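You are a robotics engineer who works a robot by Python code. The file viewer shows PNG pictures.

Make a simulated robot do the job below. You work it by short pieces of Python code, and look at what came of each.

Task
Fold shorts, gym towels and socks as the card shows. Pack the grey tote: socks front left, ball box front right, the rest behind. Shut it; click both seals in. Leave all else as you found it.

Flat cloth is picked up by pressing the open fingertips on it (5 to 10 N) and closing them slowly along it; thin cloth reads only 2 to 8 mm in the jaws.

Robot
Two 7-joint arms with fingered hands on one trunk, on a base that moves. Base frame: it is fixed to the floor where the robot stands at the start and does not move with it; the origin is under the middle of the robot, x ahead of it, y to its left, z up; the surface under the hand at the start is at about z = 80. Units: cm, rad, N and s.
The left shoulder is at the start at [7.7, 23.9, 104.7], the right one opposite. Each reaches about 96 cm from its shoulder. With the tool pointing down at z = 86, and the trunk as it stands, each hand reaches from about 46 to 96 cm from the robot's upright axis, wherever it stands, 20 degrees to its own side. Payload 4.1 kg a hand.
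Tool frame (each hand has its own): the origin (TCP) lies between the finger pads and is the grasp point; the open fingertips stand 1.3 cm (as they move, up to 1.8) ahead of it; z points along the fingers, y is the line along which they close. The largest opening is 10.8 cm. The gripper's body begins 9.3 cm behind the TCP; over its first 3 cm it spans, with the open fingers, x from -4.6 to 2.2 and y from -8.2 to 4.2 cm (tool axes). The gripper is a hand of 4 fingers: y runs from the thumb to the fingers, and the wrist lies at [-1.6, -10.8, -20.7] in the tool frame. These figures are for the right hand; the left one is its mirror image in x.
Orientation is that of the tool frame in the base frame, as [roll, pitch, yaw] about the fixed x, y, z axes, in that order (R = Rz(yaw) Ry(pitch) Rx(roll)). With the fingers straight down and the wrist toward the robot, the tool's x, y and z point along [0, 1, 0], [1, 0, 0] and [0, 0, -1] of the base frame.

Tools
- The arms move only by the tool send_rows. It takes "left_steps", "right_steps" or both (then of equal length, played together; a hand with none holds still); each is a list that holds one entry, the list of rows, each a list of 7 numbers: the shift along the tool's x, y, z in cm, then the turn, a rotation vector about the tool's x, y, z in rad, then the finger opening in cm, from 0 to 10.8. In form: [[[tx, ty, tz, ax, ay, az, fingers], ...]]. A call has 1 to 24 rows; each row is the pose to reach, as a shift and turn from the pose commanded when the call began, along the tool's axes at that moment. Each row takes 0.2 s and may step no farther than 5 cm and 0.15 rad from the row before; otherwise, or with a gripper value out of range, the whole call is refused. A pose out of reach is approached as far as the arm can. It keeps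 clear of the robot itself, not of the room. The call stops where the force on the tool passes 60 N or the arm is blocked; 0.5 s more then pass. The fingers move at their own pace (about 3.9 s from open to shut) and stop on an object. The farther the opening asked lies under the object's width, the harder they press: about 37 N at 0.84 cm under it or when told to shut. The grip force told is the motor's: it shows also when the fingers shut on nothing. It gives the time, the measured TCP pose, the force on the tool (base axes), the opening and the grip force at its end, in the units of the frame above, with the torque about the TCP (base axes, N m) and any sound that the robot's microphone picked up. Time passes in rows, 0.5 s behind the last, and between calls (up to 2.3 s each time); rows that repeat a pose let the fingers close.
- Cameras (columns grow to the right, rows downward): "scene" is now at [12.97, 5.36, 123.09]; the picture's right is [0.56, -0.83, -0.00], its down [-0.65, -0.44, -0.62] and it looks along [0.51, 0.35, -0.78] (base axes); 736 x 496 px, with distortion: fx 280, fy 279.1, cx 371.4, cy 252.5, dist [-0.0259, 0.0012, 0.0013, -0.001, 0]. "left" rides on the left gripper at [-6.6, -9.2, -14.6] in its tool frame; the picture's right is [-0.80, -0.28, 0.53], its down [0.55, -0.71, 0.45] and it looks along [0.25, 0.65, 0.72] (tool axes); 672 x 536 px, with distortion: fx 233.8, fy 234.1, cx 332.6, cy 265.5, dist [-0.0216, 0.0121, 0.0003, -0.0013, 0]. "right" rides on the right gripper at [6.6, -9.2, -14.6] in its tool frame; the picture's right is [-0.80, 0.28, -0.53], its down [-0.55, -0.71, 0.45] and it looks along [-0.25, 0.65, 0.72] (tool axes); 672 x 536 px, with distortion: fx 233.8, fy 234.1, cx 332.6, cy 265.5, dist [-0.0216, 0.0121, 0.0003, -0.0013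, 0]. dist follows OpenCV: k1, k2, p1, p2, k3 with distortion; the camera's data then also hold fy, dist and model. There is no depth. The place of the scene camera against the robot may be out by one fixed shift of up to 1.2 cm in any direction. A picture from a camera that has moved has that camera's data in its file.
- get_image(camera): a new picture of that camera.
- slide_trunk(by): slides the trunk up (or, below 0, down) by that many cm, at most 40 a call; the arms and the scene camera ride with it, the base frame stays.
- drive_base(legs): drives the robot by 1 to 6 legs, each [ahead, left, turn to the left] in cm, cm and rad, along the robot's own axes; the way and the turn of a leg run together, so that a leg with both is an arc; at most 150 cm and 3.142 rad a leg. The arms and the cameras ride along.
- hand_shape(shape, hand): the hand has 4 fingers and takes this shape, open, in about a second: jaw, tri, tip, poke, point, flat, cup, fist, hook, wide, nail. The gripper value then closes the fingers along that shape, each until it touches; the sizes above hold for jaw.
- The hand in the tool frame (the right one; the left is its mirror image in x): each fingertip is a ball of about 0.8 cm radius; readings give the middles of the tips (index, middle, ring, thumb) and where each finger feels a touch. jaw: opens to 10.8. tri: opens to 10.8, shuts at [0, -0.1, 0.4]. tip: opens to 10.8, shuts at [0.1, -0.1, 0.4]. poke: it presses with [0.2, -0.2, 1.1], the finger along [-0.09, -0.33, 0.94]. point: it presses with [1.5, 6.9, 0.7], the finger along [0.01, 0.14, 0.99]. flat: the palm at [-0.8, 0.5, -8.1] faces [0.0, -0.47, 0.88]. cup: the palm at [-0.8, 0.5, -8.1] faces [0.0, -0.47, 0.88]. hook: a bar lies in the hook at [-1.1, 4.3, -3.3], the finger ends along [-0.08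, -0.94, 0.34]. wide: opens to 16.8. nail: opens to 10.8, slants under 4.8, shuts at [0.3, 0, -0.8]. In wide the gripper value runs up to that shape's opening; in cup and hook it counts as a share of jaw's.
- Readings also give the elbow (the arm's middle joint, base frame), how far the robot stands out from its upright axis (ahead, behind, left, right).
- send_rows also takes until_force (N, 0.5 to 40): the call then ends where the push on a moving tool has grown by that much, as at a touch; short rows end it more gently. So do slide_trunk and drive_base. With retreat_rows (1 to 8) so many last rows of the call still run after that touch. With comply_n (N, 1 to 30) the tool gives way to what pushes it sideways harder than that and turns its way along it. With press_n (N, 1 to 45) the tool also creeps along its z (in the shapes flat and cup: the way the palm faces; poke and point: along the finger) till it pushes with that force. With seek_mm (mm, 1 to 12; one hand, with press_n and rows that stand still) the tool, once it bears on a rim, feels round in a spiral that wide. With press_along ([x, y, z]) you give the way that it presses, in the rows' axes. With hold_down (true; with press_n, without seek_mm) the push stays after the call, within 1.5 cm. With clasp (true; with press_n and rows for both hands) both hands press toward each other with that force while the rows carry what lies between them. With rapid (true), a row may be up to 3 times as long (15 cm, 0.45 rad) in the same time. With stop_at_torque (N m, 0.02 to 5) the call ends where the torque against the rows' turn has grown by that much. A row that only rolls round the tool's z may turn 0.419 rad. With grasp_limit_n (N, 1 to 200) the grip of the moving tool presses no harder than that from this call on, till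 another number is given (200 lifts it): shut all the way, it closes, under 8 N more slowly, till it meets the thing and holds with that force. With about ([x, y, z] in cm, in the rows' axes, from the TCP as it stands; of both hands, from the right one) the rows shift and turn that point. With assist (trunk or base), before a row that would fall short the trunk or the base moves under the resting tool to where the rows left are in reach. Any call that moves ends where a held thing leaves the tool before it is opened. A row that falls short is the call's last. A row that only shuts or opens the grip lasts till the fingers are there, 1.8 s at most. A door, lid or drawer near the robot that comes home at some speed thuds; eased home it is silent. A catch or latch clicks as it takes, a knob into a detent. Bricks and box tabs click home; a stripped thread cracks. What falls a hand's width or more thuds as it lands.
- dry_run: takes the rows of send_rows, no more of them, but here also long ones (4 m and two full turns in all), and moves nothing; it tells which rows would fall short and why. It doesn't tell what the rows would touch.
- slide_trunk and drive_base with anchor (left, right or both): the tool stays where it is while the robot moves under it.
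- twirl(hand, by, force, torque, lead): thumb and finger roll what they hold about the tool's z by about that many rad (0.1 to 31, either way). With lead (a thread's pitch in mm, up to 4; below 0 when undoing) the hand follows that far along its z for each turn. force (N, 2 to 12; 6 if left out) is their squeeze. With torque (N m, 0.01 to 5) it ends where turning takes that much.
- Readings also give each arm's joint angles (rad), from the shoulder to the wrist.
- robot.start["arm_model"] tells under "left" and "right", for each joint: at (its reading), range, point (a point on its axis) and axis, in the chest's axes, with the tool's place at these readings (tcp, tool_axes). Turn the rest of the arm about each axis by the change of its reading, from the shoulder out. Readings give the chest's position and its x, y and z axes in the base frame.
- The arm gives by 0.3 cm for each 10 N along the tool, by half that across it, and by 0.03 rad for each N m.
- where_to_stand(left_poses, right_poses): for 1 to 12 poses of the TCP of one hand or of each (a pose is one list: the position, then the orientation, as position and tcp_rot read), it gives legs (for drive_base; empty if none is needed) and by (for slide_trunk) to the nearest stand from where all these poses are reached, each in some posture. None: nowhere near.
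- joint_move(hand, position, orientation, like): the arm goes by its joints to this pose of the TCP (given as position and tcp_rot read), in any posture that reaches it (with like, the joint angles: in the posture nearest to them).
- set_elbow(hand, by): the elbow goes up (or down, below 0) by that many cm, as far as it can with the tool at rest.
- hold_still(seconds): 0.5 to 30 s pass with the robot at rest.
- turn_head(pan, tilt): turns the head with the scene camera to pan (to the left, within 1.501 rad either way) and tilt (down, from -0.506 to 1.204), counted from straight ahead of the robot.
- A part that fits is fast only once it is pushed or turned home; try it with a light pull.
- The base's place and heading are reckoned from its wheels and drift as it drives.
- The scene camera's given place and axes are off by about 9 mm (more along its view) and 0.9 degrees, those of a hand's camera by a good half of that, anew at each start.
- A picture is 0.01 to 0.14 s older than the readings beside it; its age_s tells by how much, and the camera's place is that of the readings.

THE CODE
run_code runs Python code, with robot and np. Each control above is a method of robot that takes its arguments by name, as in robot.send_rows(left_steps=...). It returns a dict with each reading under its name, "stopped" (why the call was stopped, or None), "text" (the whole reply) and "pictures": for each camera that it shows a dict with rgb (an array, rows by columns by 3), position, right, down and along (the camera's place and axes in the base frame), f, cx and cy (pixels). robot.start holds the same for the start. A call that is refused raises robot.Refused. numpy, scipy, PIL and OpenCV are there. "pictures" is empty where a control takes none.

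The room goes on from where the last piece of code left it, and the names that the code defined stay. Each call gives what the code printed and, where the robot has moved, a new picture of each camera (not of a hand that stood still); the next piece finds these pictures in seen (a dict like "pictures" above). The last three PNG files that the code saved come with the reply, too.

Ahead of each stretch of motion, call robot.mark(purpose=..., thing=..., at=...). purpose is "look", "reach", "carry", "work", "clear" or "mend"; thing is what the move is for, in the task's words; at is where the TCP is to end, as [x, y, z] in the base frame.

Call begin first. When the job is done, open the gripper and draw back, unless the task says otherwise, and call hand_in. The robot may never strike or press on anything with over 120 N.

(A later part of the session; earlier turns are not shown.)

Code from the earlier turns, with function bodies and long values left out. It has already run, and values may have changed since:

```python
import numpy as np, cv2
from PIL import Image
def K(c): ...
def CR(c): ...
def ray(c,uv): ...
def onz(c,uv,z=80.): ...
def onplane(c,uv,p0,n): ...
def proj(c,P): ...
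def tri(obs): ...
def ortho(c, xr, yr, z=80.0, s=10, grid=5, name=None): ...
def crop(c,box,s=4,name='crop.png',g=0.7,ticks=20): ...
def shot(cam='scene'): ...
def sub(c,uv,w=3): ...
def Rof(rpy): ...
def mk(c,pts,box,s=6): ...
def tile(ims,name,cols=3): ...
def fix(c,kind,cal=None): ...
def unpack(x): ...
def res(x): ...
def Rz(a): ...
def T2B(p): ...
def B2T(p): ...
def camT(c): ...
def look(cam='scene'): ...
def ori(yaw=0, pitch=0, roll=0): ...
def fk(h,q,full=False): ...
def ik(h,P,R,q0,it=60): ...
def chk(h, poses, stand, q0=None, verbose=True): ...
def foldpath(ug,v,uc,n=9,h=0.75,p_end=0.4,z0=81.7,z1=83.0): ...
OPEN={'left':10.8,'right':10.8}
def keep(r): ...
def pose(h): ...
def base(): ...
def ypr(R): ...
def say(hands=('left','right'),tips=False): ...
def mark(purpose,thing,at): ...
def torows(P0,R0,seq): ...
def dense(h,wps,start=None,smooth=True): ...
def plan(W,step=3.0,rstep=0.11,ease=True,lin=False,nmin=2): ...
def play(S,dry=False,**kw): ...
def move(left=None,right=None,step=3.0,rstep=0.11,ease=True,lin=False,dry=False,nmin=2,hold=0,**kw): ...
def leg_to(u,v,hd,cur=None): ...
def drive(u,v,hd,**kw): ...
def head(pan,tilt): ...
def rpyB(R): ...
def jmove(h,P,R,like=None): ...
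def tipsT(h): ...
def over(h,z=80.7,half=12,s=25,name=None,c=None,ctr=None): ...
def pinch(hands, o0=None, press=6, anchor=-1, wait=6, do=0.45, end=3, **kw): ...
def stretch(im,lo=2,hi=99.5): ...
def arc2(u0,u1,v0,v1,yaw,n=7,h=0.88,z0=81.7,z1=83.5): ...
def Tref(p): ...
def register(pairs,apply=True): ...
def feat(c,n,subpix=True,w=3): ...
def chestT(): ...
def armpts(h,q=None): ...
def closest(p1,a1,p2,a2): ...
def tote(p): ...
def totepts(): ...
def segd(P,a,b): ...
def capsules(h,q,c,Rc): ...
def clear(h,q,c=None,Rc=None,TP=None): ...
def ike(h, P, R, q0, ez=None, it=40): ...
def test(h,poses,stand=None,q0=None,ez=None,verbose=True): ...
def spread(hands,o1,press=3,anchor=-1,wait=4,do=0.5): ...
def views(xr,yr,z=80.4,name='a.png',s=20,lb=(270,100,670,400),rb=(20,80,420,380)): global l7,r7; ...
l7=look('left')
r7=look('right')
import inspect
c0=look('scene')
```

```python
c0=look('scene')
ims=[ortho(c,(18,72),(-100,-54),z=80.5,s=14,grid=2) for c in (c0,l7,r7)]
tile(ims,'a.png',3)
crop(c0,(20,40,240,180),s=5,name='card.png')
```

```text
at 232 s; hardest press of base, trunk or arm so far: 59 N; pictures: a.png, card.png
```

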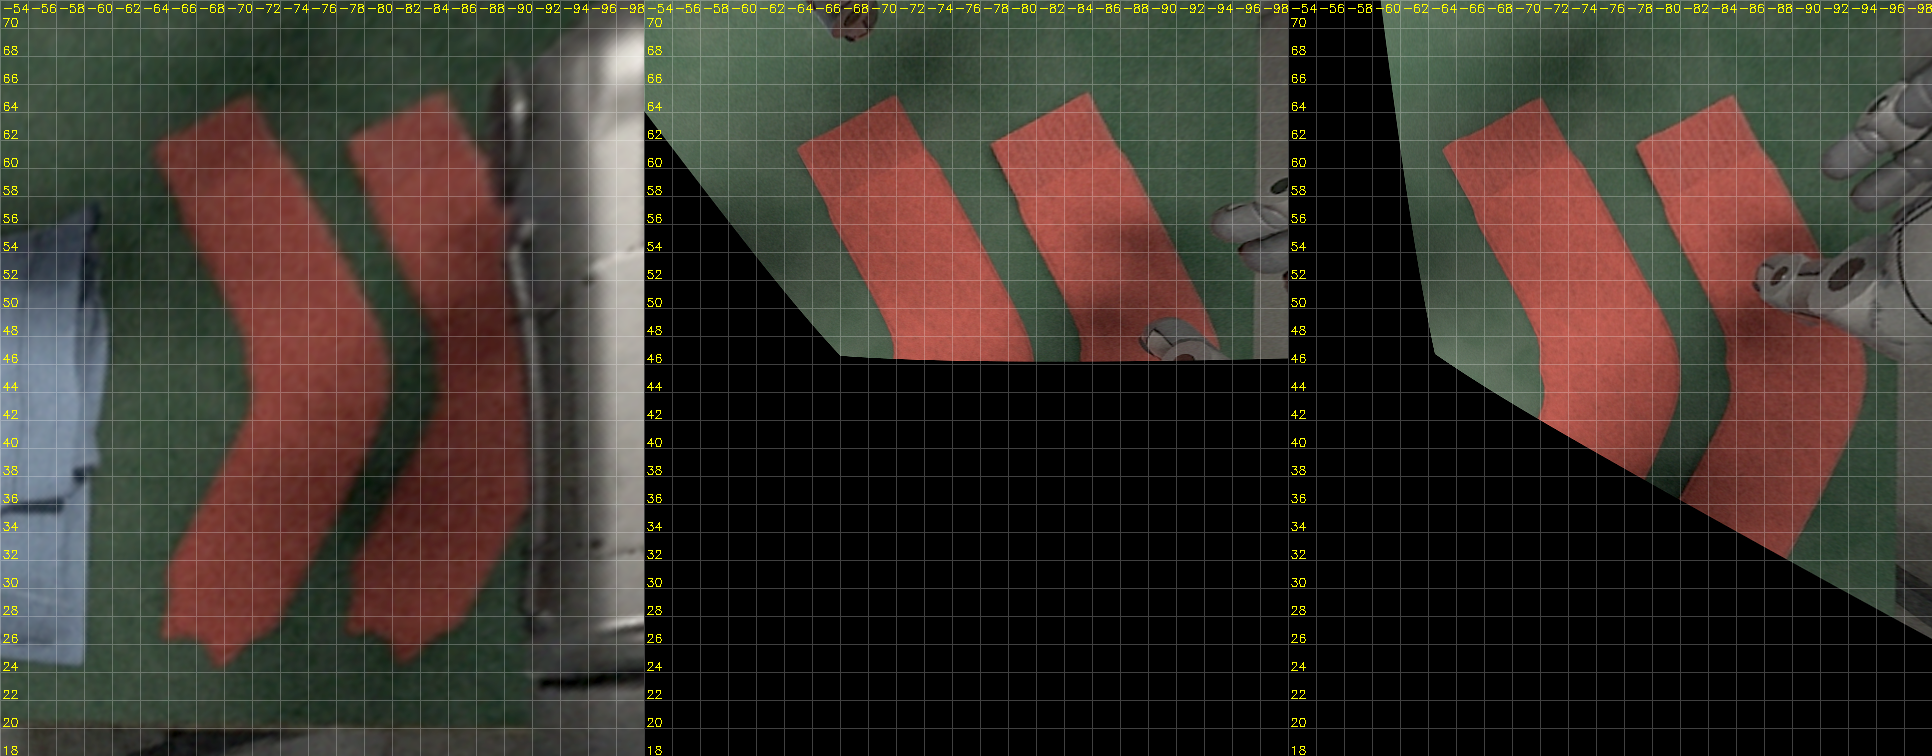

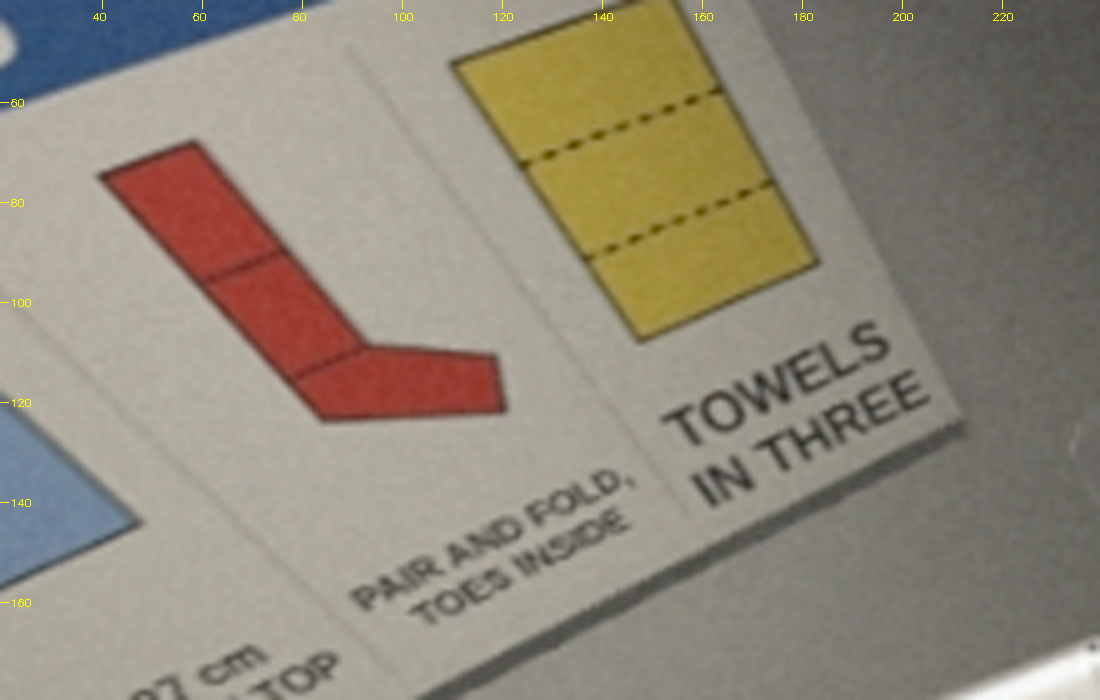

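```python
RL=ori(-1.09,0.02,-0.05); RR=ori(-0.45,0.02,0.08)
gL=np.array([61.0,-83.4,81.9]); gR=np.array([30.4,-83.4,81.9])
test('left',[(gL+[0,0,3],RL),(gL,RL),(gL+[0,7,12],RL),(gL+[-0.3,13.8,0],RL)])
test('right',[(gR+[0,0,3],RR),(gR,RR),(gR+[0,7,12],RR),(gR+[-0.3,13.8,0],RR)])
```

```text
left [ 61.  -83.4  84.9] err 0.0 margin 0.69 j1 elbow [ 49. -40. 114.] clear palm 8.6 fore 18.3
left [ 61.  -83.4  81.9] err 0.0 margin 0.62 j1 elbow [ 47. -42. 113.] clear palm 5.6 fore 15.5
left [ 61.  -76.4  93.9] err 0.0 margin 1.01 j1 elbow [ 56. -31. 117.] clear palm 17.6 fore 26.8
left [ 60.7 -69.6  81.9] err 0.0 margin 1.03 j1 elbow [ 54. -26. 111.] clear palm 5.6 fore 14.6
right [ 30.4 -83.4  84.9] err 0.0 margin 0.59 j3 elbow [-15. -78. 103.] clear palm 8.6 fore 16.0
right [ 30.4 -83.4  81.9] err 0.0 margin 0.66 j3 elbow [-15. -77. 102.] clear palm 5.6 fore 14.9
right [ 30.4 -76.4  93.9] err 0.0 margin 0.30 j3 elbow [-13. -79. 103.] clear elbow 14.8 fore 16.7
right [ 30.1 -69.6  81.9] err 0.0 margin 0.47 j3 elbow [-15. -72.  98.] clear palm 5.6 fore 10.3
at 232 s; hardest press of base, trunk or arm so far: 59 N; pictures: none, as the robot has not moved
```

```python
mark('reach','socks',gR)
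move(left=[(gL+[1.5,5,8],ori(-0.95,0.03,-0.03),4.2),(gL+[0,0,2.5],RL,4.8),(gL+[0,0,0.6],RL,4.8)],
     right=[(gR+[7,0,8],ori(-0.55,0.03,0.08),4.2),(gR+[0,0,2.5],RR,4.8),(gR+[0,0,0.6],RR,4.8)])
say(tips=True)
tile([over('left',80.5,10,25),over('right',80.5,10,25)],'a.png',2)
```

```text
t 235.4 stopped None base [ -0.56 -28.82  -0.76 129.87]
  left [ 61.08 -83.5   82.43] ypr [-1.09  0.01 -0.05] open 4.68 grip 0.1 F [-1.8 -0.7 -0.4] q [ 1.05  0.24 -1.2   0.79  0.78 -0.66  0.66] elb [ 47. -41. 112.]
    tips [[-0.8, 3.07, 0.3], [0.87, 3.11, 0.37], [2.82, 3.14, -0.04], [0.32, -3.25, 0.35]]
  right [ 30.45 -83.49  82.4 ] ypr [-0.45  0.02  0.08] open 4.6 grip 0.1 F [-0.1 -0.1  1. ] q [ 0.35  0.68 -0.77  1.88  0.39 -1.02  0.7 ] elb [-15. -77. 102.]
    tips [[0.89, 3.11, 0.47], [-0.88, 3.19, 0.41], [-2.8, 3.19, -0.01], [-0.31, -3.2, 0.28]]
  >> left joints allow a turn about the tool's z of: [0.175, -0.698]
  >> right joints allow a turn about the tool's z of: [1.92, -3.84]
  >> hardest press of base, trunk or arm so far: 59 N
  >> stops so far: 2
at 235 s; hardest press of base, trunk or arm so far: 59 N; pictures: scene, right, left, a.png
```

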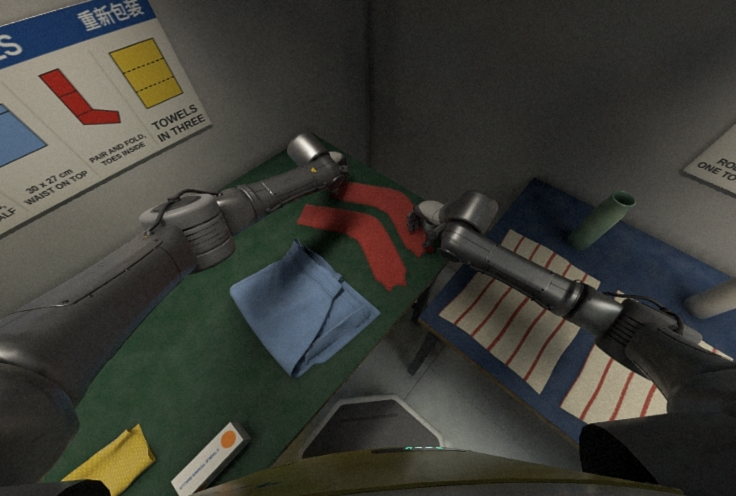

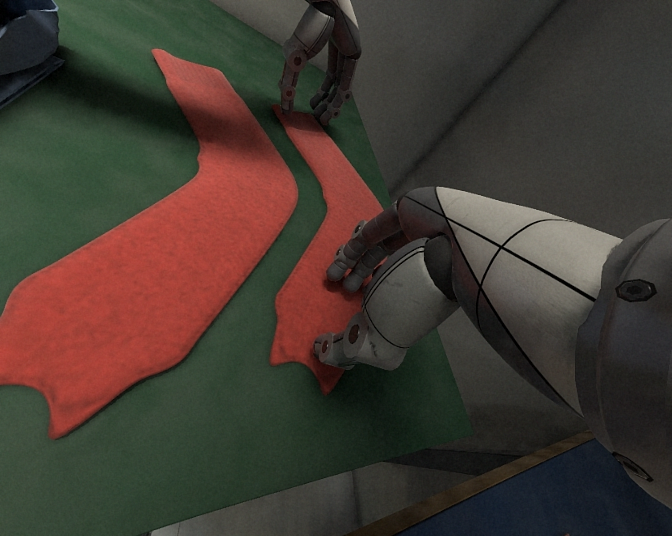

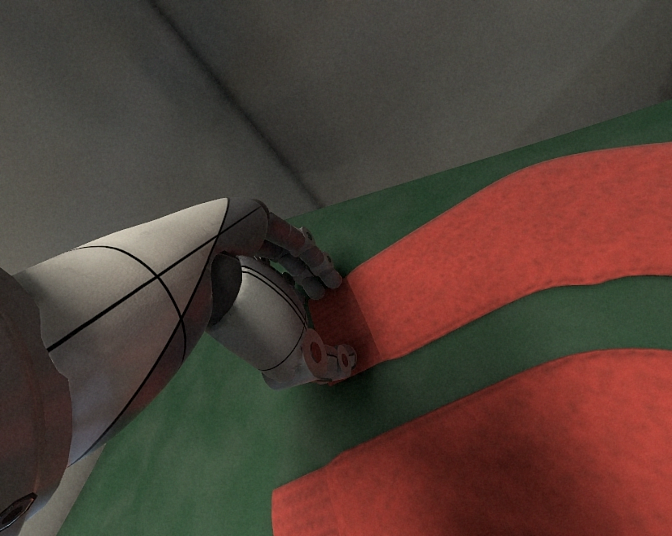

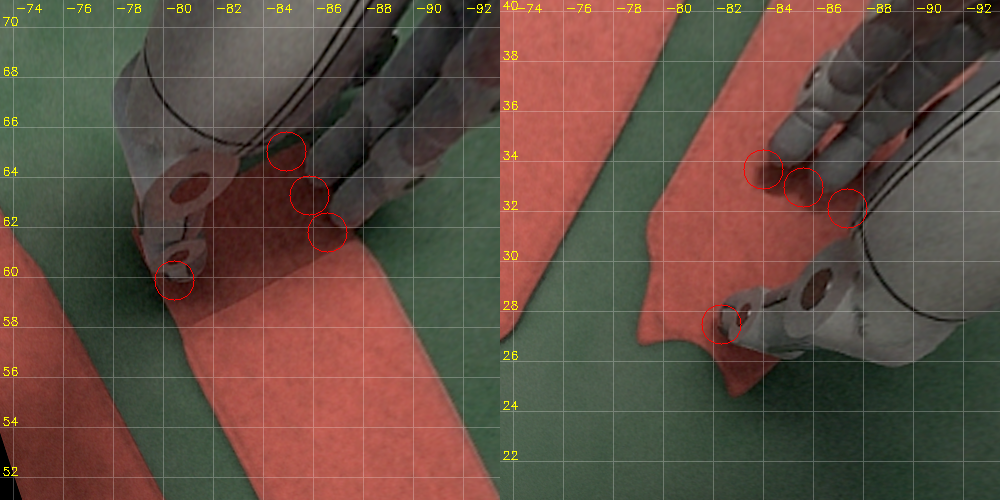

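```python
mark('work','socks',gR)
pinch(['left','right'],anchor=0,press=7,do=0.4,wait=6)
say()
PL,_=pose('left'); PR,_=pose('right')
mark('carry','socks',PR+[0,2,6])
move(left=[(np.array([PL[0]-0.3,PL[1]+0.5,87.0]),RL,0)],right=[(np.array([PR[0]+0.3,PR[1]+0.5,87.0]),RR,0)],step=1.5)
say()
views((18,72),(-100,-58),z=80.6,s=15)
```

```text
t 243.3 stopped None base [ -0.56 -28.82  -0.76 129.88]
  left [ 60.95 -83.63  81.25] ypr [-1.09  0.02 -0.05] open 0.42 grip 37.6 F [-1.2  0.2  7.4] q [ 1.05  0.2  -1.2   0.72  0.8  -0.61  0.62] elb [ 46. -42. 112.]
  right [ 30.56 -83.43  81.29] ypr [-0.45  0.03  0.08] open 0.57 grip 36.9 F [ 1.  -1.   8.1] q [ 0.34  0.66 -0.78  1.84  0.37 -0.99  0.69] elb [-15. -77. 101.]
  >> left_mean force: [-1.25, -0.85, 6.11]
  >> right_mean force: [1.1, -0.2, 5.95]
  >> left joints allow a turn about the tool's z of: [0.175, -0.698]
  >> right joints allow a turn about the tool's z of: [2.094, -3.665]
  >> hardest press of base, trunk or arm so far: 59 N
  >> stops so far: 2
t 245.0 stopped None base [ -0.56 -28.81  -0.76 129.87]
  left [ 60.72 -83.01  86.57] ypr [-1.09  0.02 -0.05] open 0.0 grip 36.7 F [-0.3 -0.2 -1. ] q [ 1.05  0.32 -1.15  0.99  0.73 -0.78  0.72] elb [ 49. -39. 113.]
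  right [ 30.88 -82.97  86.61] ypr [-0.45  0.01  0.08] open 0.29 grip 37.1 F [-0.4  0.7  1.3] q [ 0.4   0.7  -0.75  1.97  0.44 -1.13  0.71] elb [-14. -79. 103.]
  >> left joints allow a turn about the tool's z of: [0.349, -1.047]
  >> right joints allow a turn about the tool's z of: [1.745, -3.84]
  >> hardest press of base, trunk or arm so far: 59 N
  >> stops so far: 2
at 245 s; hardest press of base, trunk or arm so far: 59 N; pictures: scene, right, left, a.png
```

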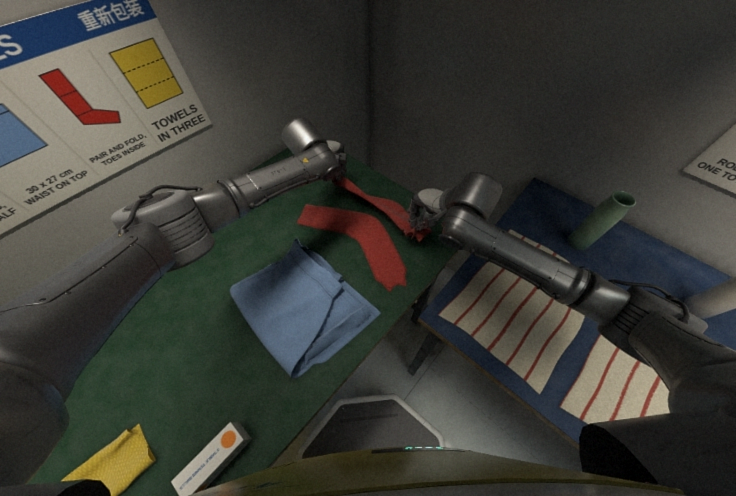

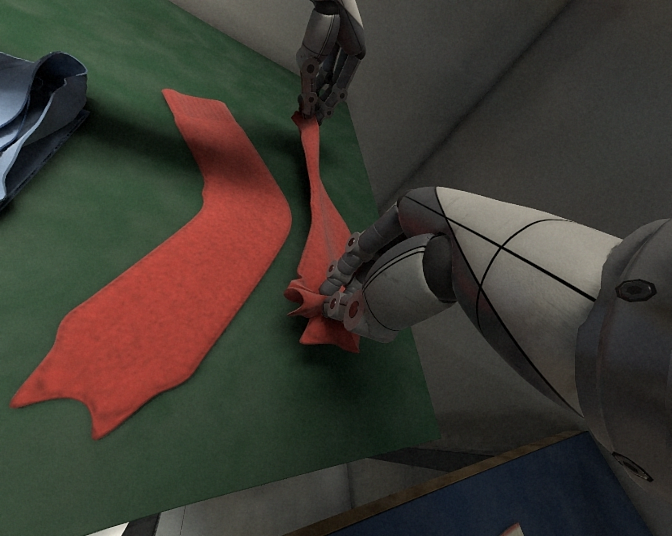

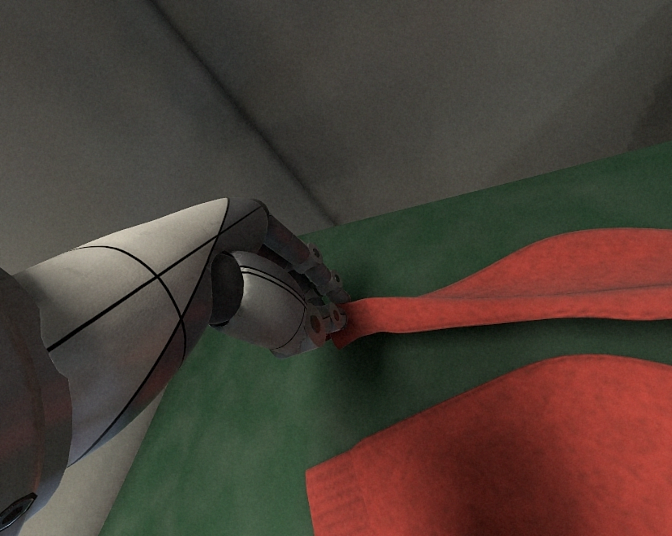

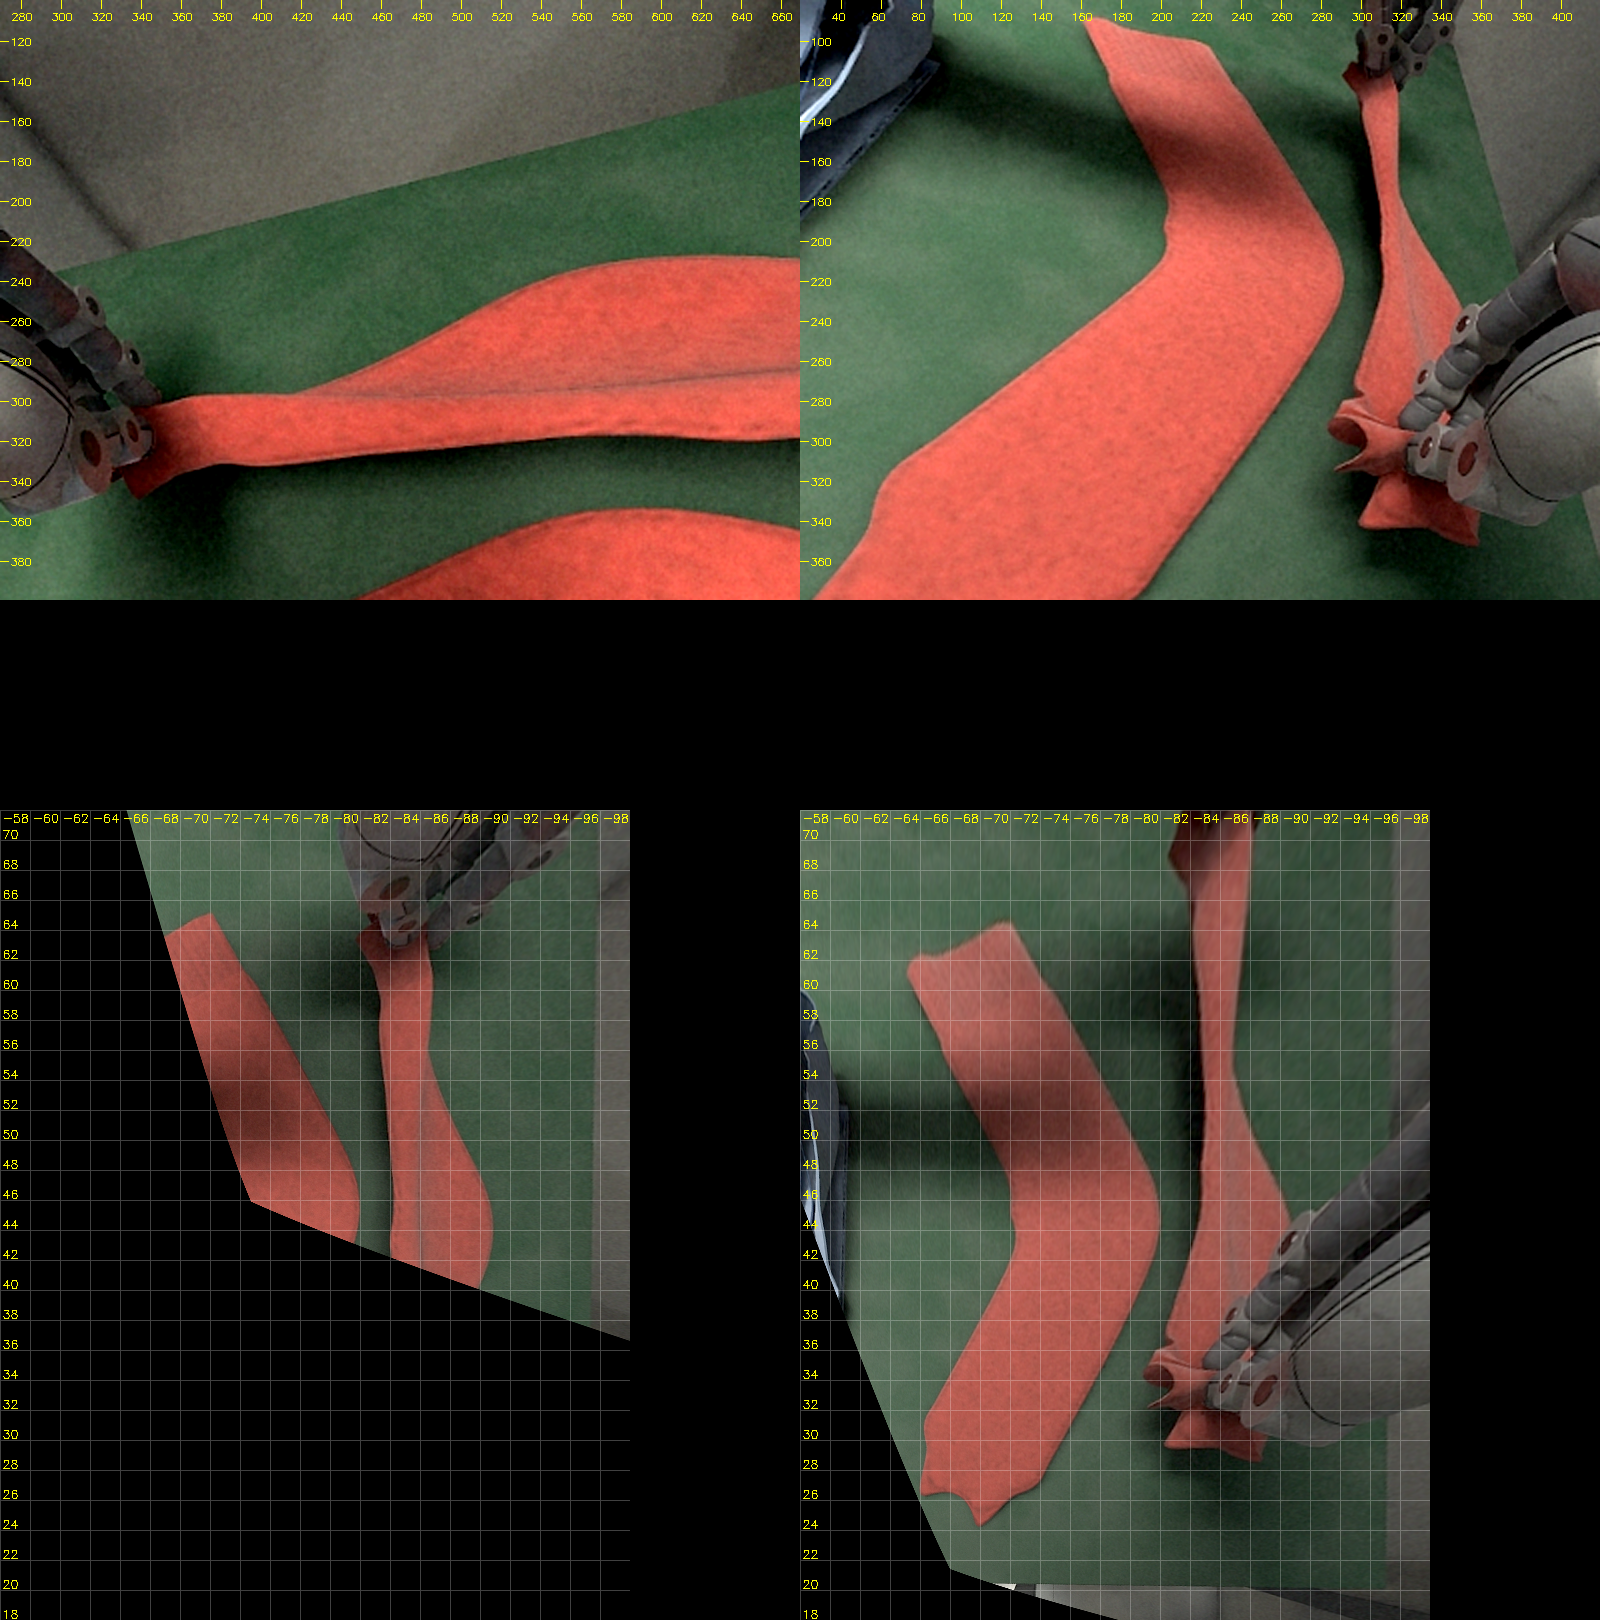

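```python
mark('carry','socks',(31,-70,82))
move(left=[(np.array([60.0,-82.0,92.0]),RL,0),(np.array([59.7,-78.5,92.0]),RL,0)],right=[(np.array([32.0,-82.0,92.0]),RR,0),(np.array([32.2,-78.5,92.0]),RR,0)],step=1.6)
say()
views((18,72),(-100,-58),z=80.6,s=15,lb=(270,160,670,460))
```

```text
t 247.3 stopped None base [ -0.56 -28.82  -0.76 129.84]
  left [ 59.7  -78.46  92.03] ypr [-1.09  0.02 -0.05] open 0.0 grip 37.5 F [-0.4  0.4  0.8] q [ 1.01  0.51 -1.11  1.37  0.68 -0.96  0.83] elb [ 54. -33. 114.]
  right [ 32.19 -78.43  92.02] ypr [-0.45  0.02  0.08] open 0.29 grip 36.9 F [ 0.4 -0.6  0.1] q [ 0.44  0.67 -0.76  2.12  0.4  -1.31  0.81] elb [-12. -79. 103.]
  >> left joints allow a turn about the tool's z of: [1.222, -1.571]
  >> right joints allow a turn about the tool's z of: [1.047, -4.014]
  >> hardest press of base, trunk or arm so far: 59 N
  >> stops so far: 2
at 247 s; hardest press of base, trunk or arm so far: 59 N; pictures: scene, right, left, a.png
```

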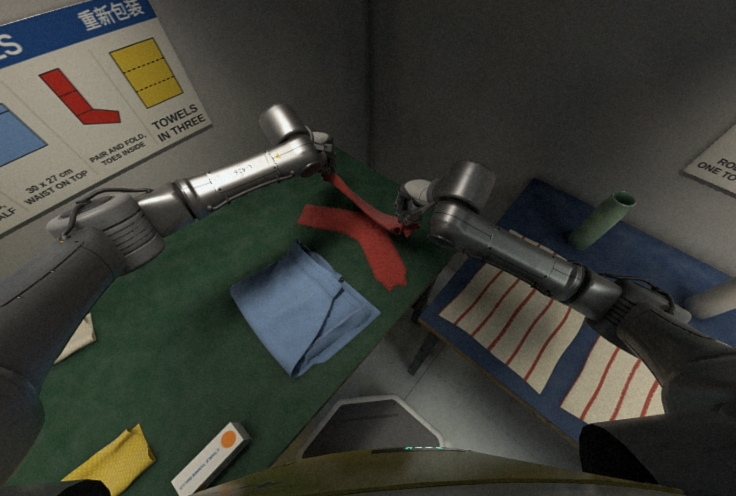

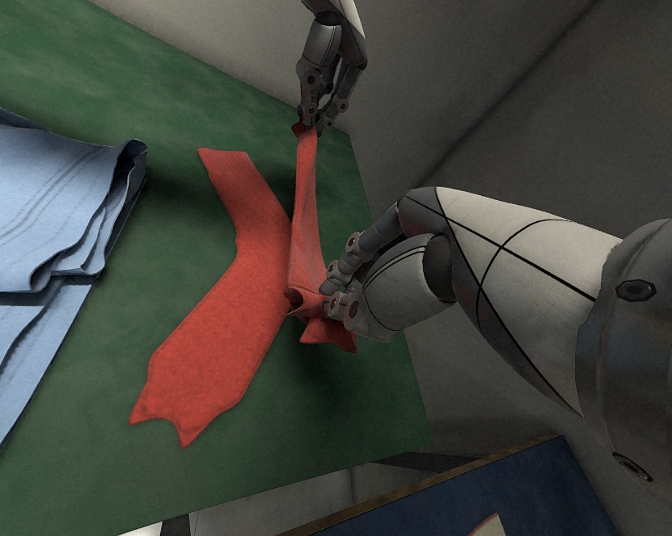

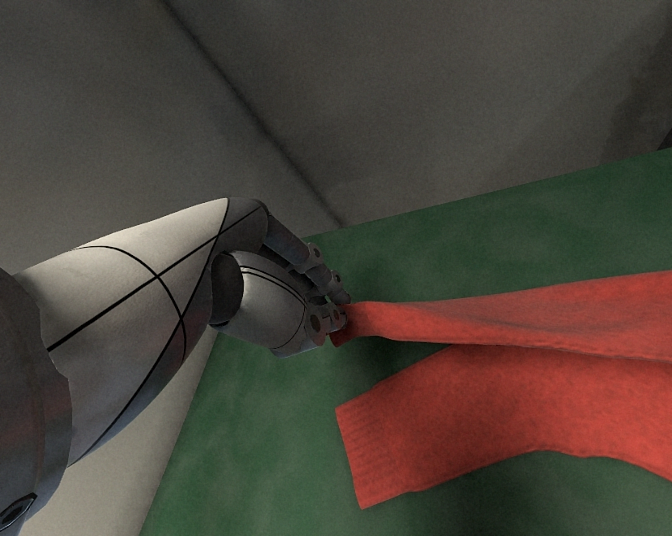

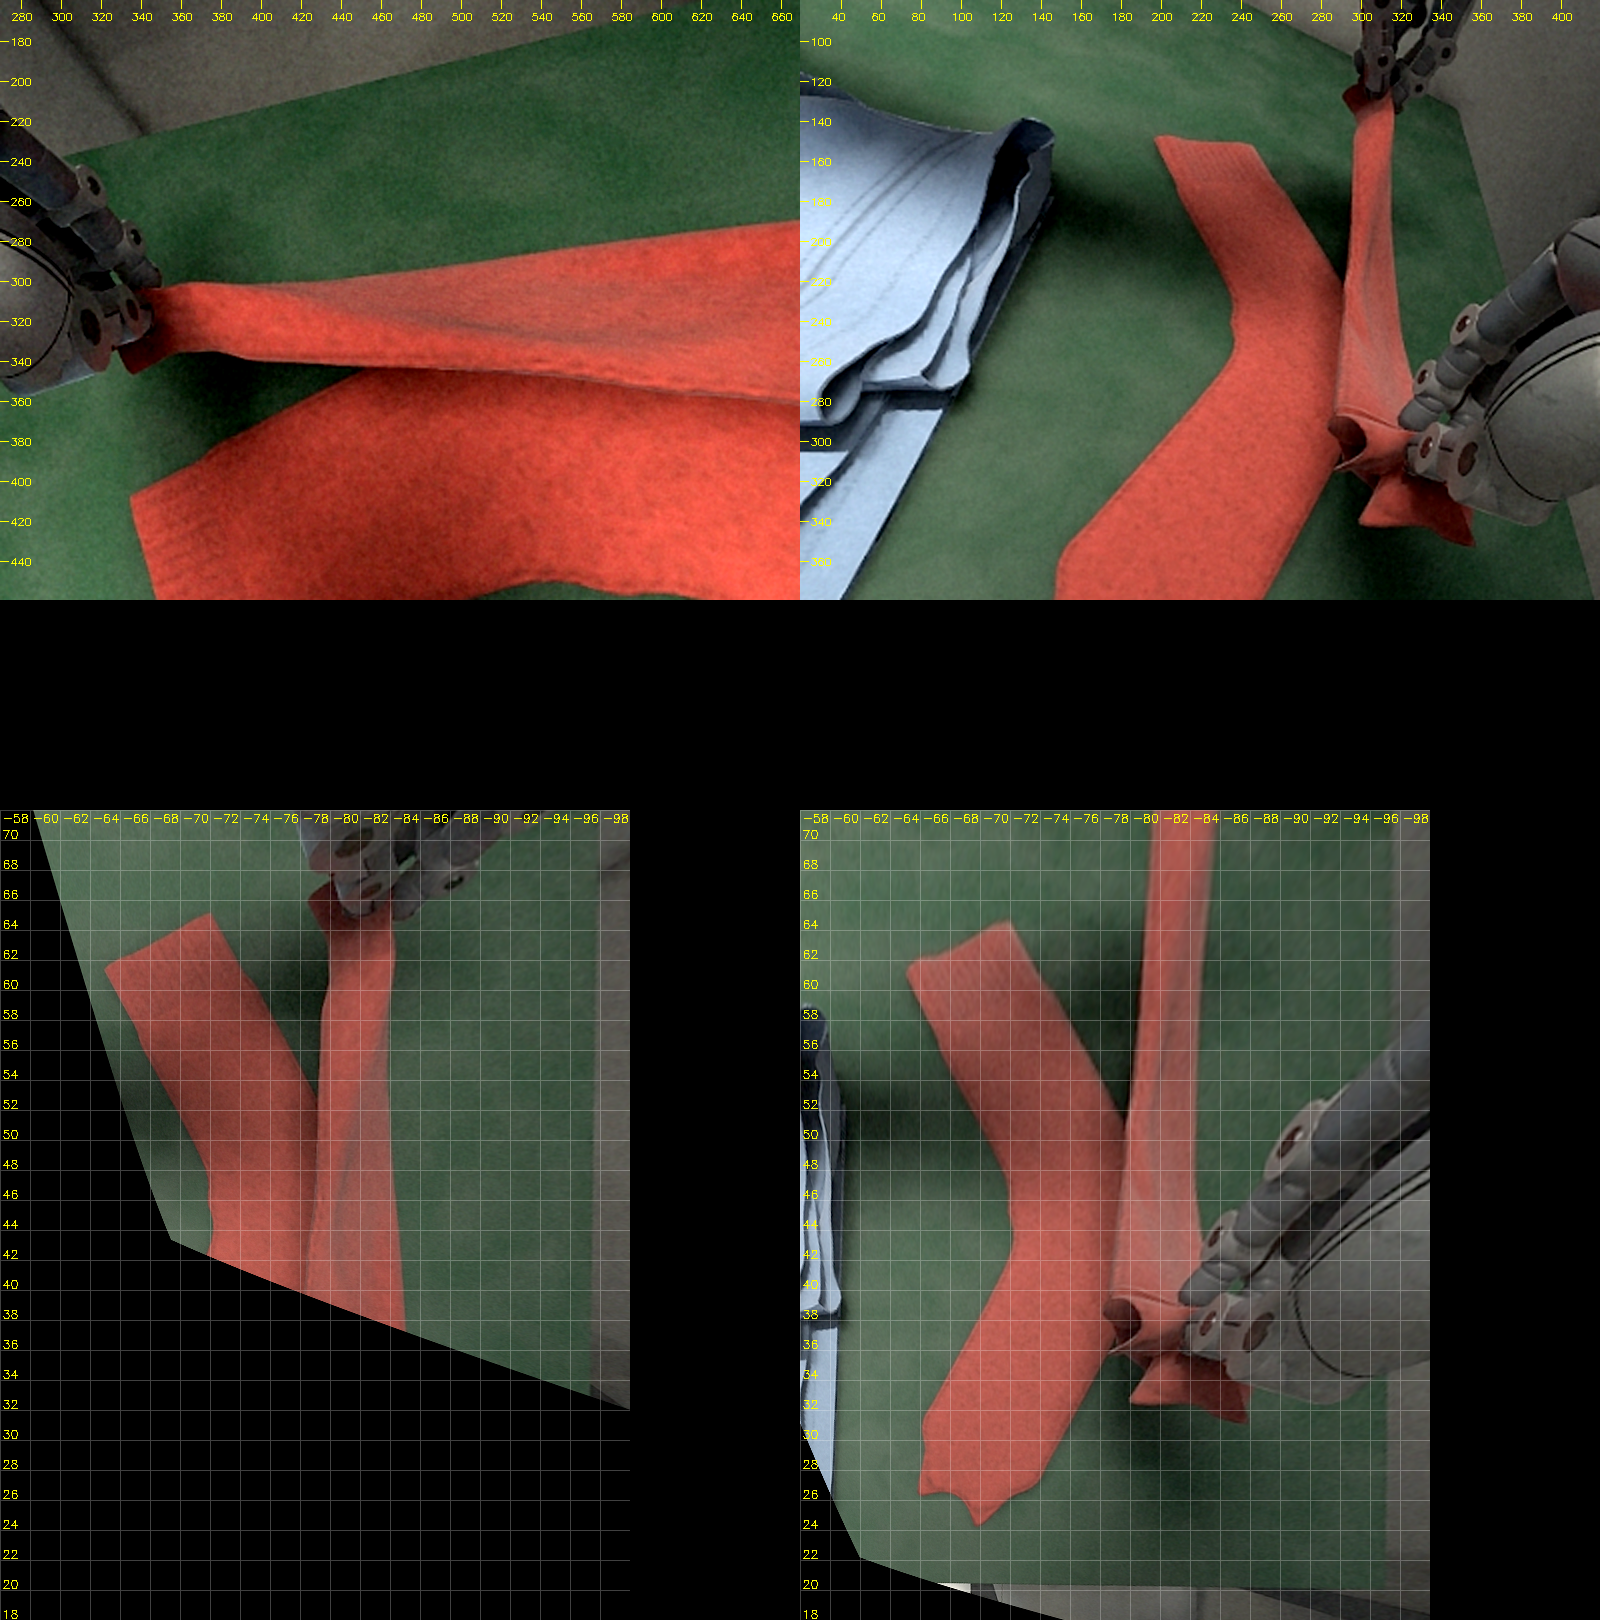

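```python
c0=look('scene')
tile([stretch(crop(c0,(290,140,450,300),s=6,name=None,g=0.8)),stretch(crop(r7,(240,100,380,380),s=4,name=None,g=0.8))],'a.png',2)
for z in (80.5,82,84,86,88): print(z,[np.round(proj(c0,np.array([45,v,z])),0) for v in (-78,-80,-82)])
```

```text
80.5 [array([[367., 225.]]), array([[372., 221.]]), array([[376., 217.]])]
82 [array([[367., 222.]]), array([[371., 218.]]), array([[376., 214.]])]
84 [array([[367., 217.]]), array([[371., 213.]]), array([[376., 209.]])]
86 [array([[367., 213.]]), array([[371., 208.]]), array([[376., 204.]])]
88 [array([[366., 208.]]), array([[371., 204.]]), array([[376., 200.]])]
at 248 s; hardest press of base, trunk or arm so far: 59 N; pictures: a.png
```

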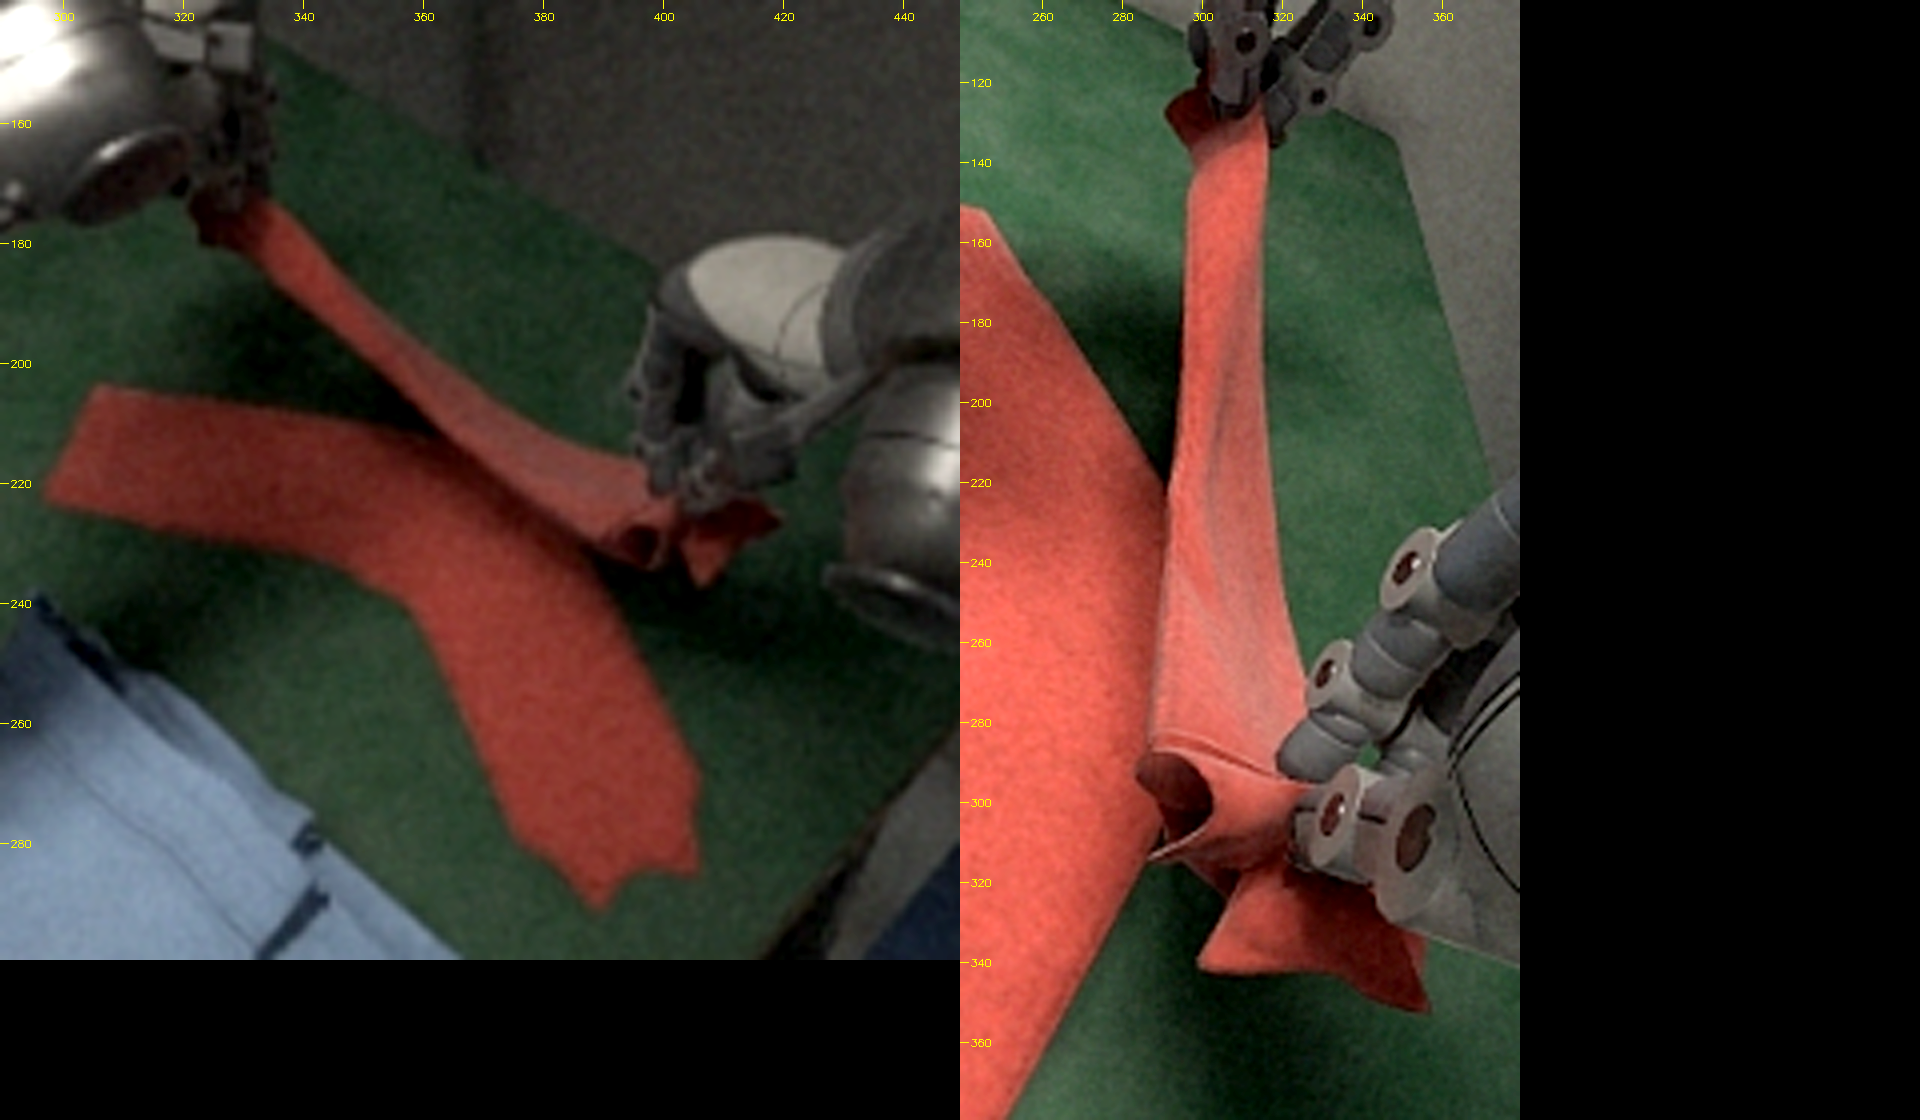

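```python
A=np.array
move(left=[(A([59.7,-78.3,89.5]),RL,0),(A([60.0,-74.0,85.5]),RL,0),(A([60.7,-69.8,82.6]),RL,0)],
     right=[(A([32.2,-78.3,89.5]),RR,0),(A([32.3,-74.5,85.5]),RR,0),(A([32.4,-71.2,82.9]),RR,0)],step=1.2)
say()
views((18,72),(-100,-58),z=80.8,s=15,lb=(270,160,670,460))
```

```text
t 251.6 stopped None base [ -0.56 -28.81  -0.76 129.92]
  left [ 60.65 -69.85  82.55] ypr [-1.09  0.02 -0.06] open 0.0 grip 36.5 F [-1.6 -1.7  0.1] q [ 0.79  0.61 -1.13  1.45  0.55 -0.81  0.85] elb [ 53. -25. 109.]
  right [ 32.37 -71.24  82.91] ypr [-0.45  0.02  0.08] open 0.29 grip 37.2 F [-1.   0.3  1.7] q [ 0.3   0.53 -0.91  2.01  0.13 -1.21  0.85] elb [-13. -72.  98.]
  >> left joints allow a turn about the tool's z of: [0.524, -1.92]
  >> right joints allow a turn about the tool's z of: [1.396, -5.236]
  >> hardest press of base, trunk or arm so far: 59 N
  >> stops so far: 2
at 252 s; hardest press of base, trunk or arm so far: 59 N; pictures: scene, right, left, a.png
```

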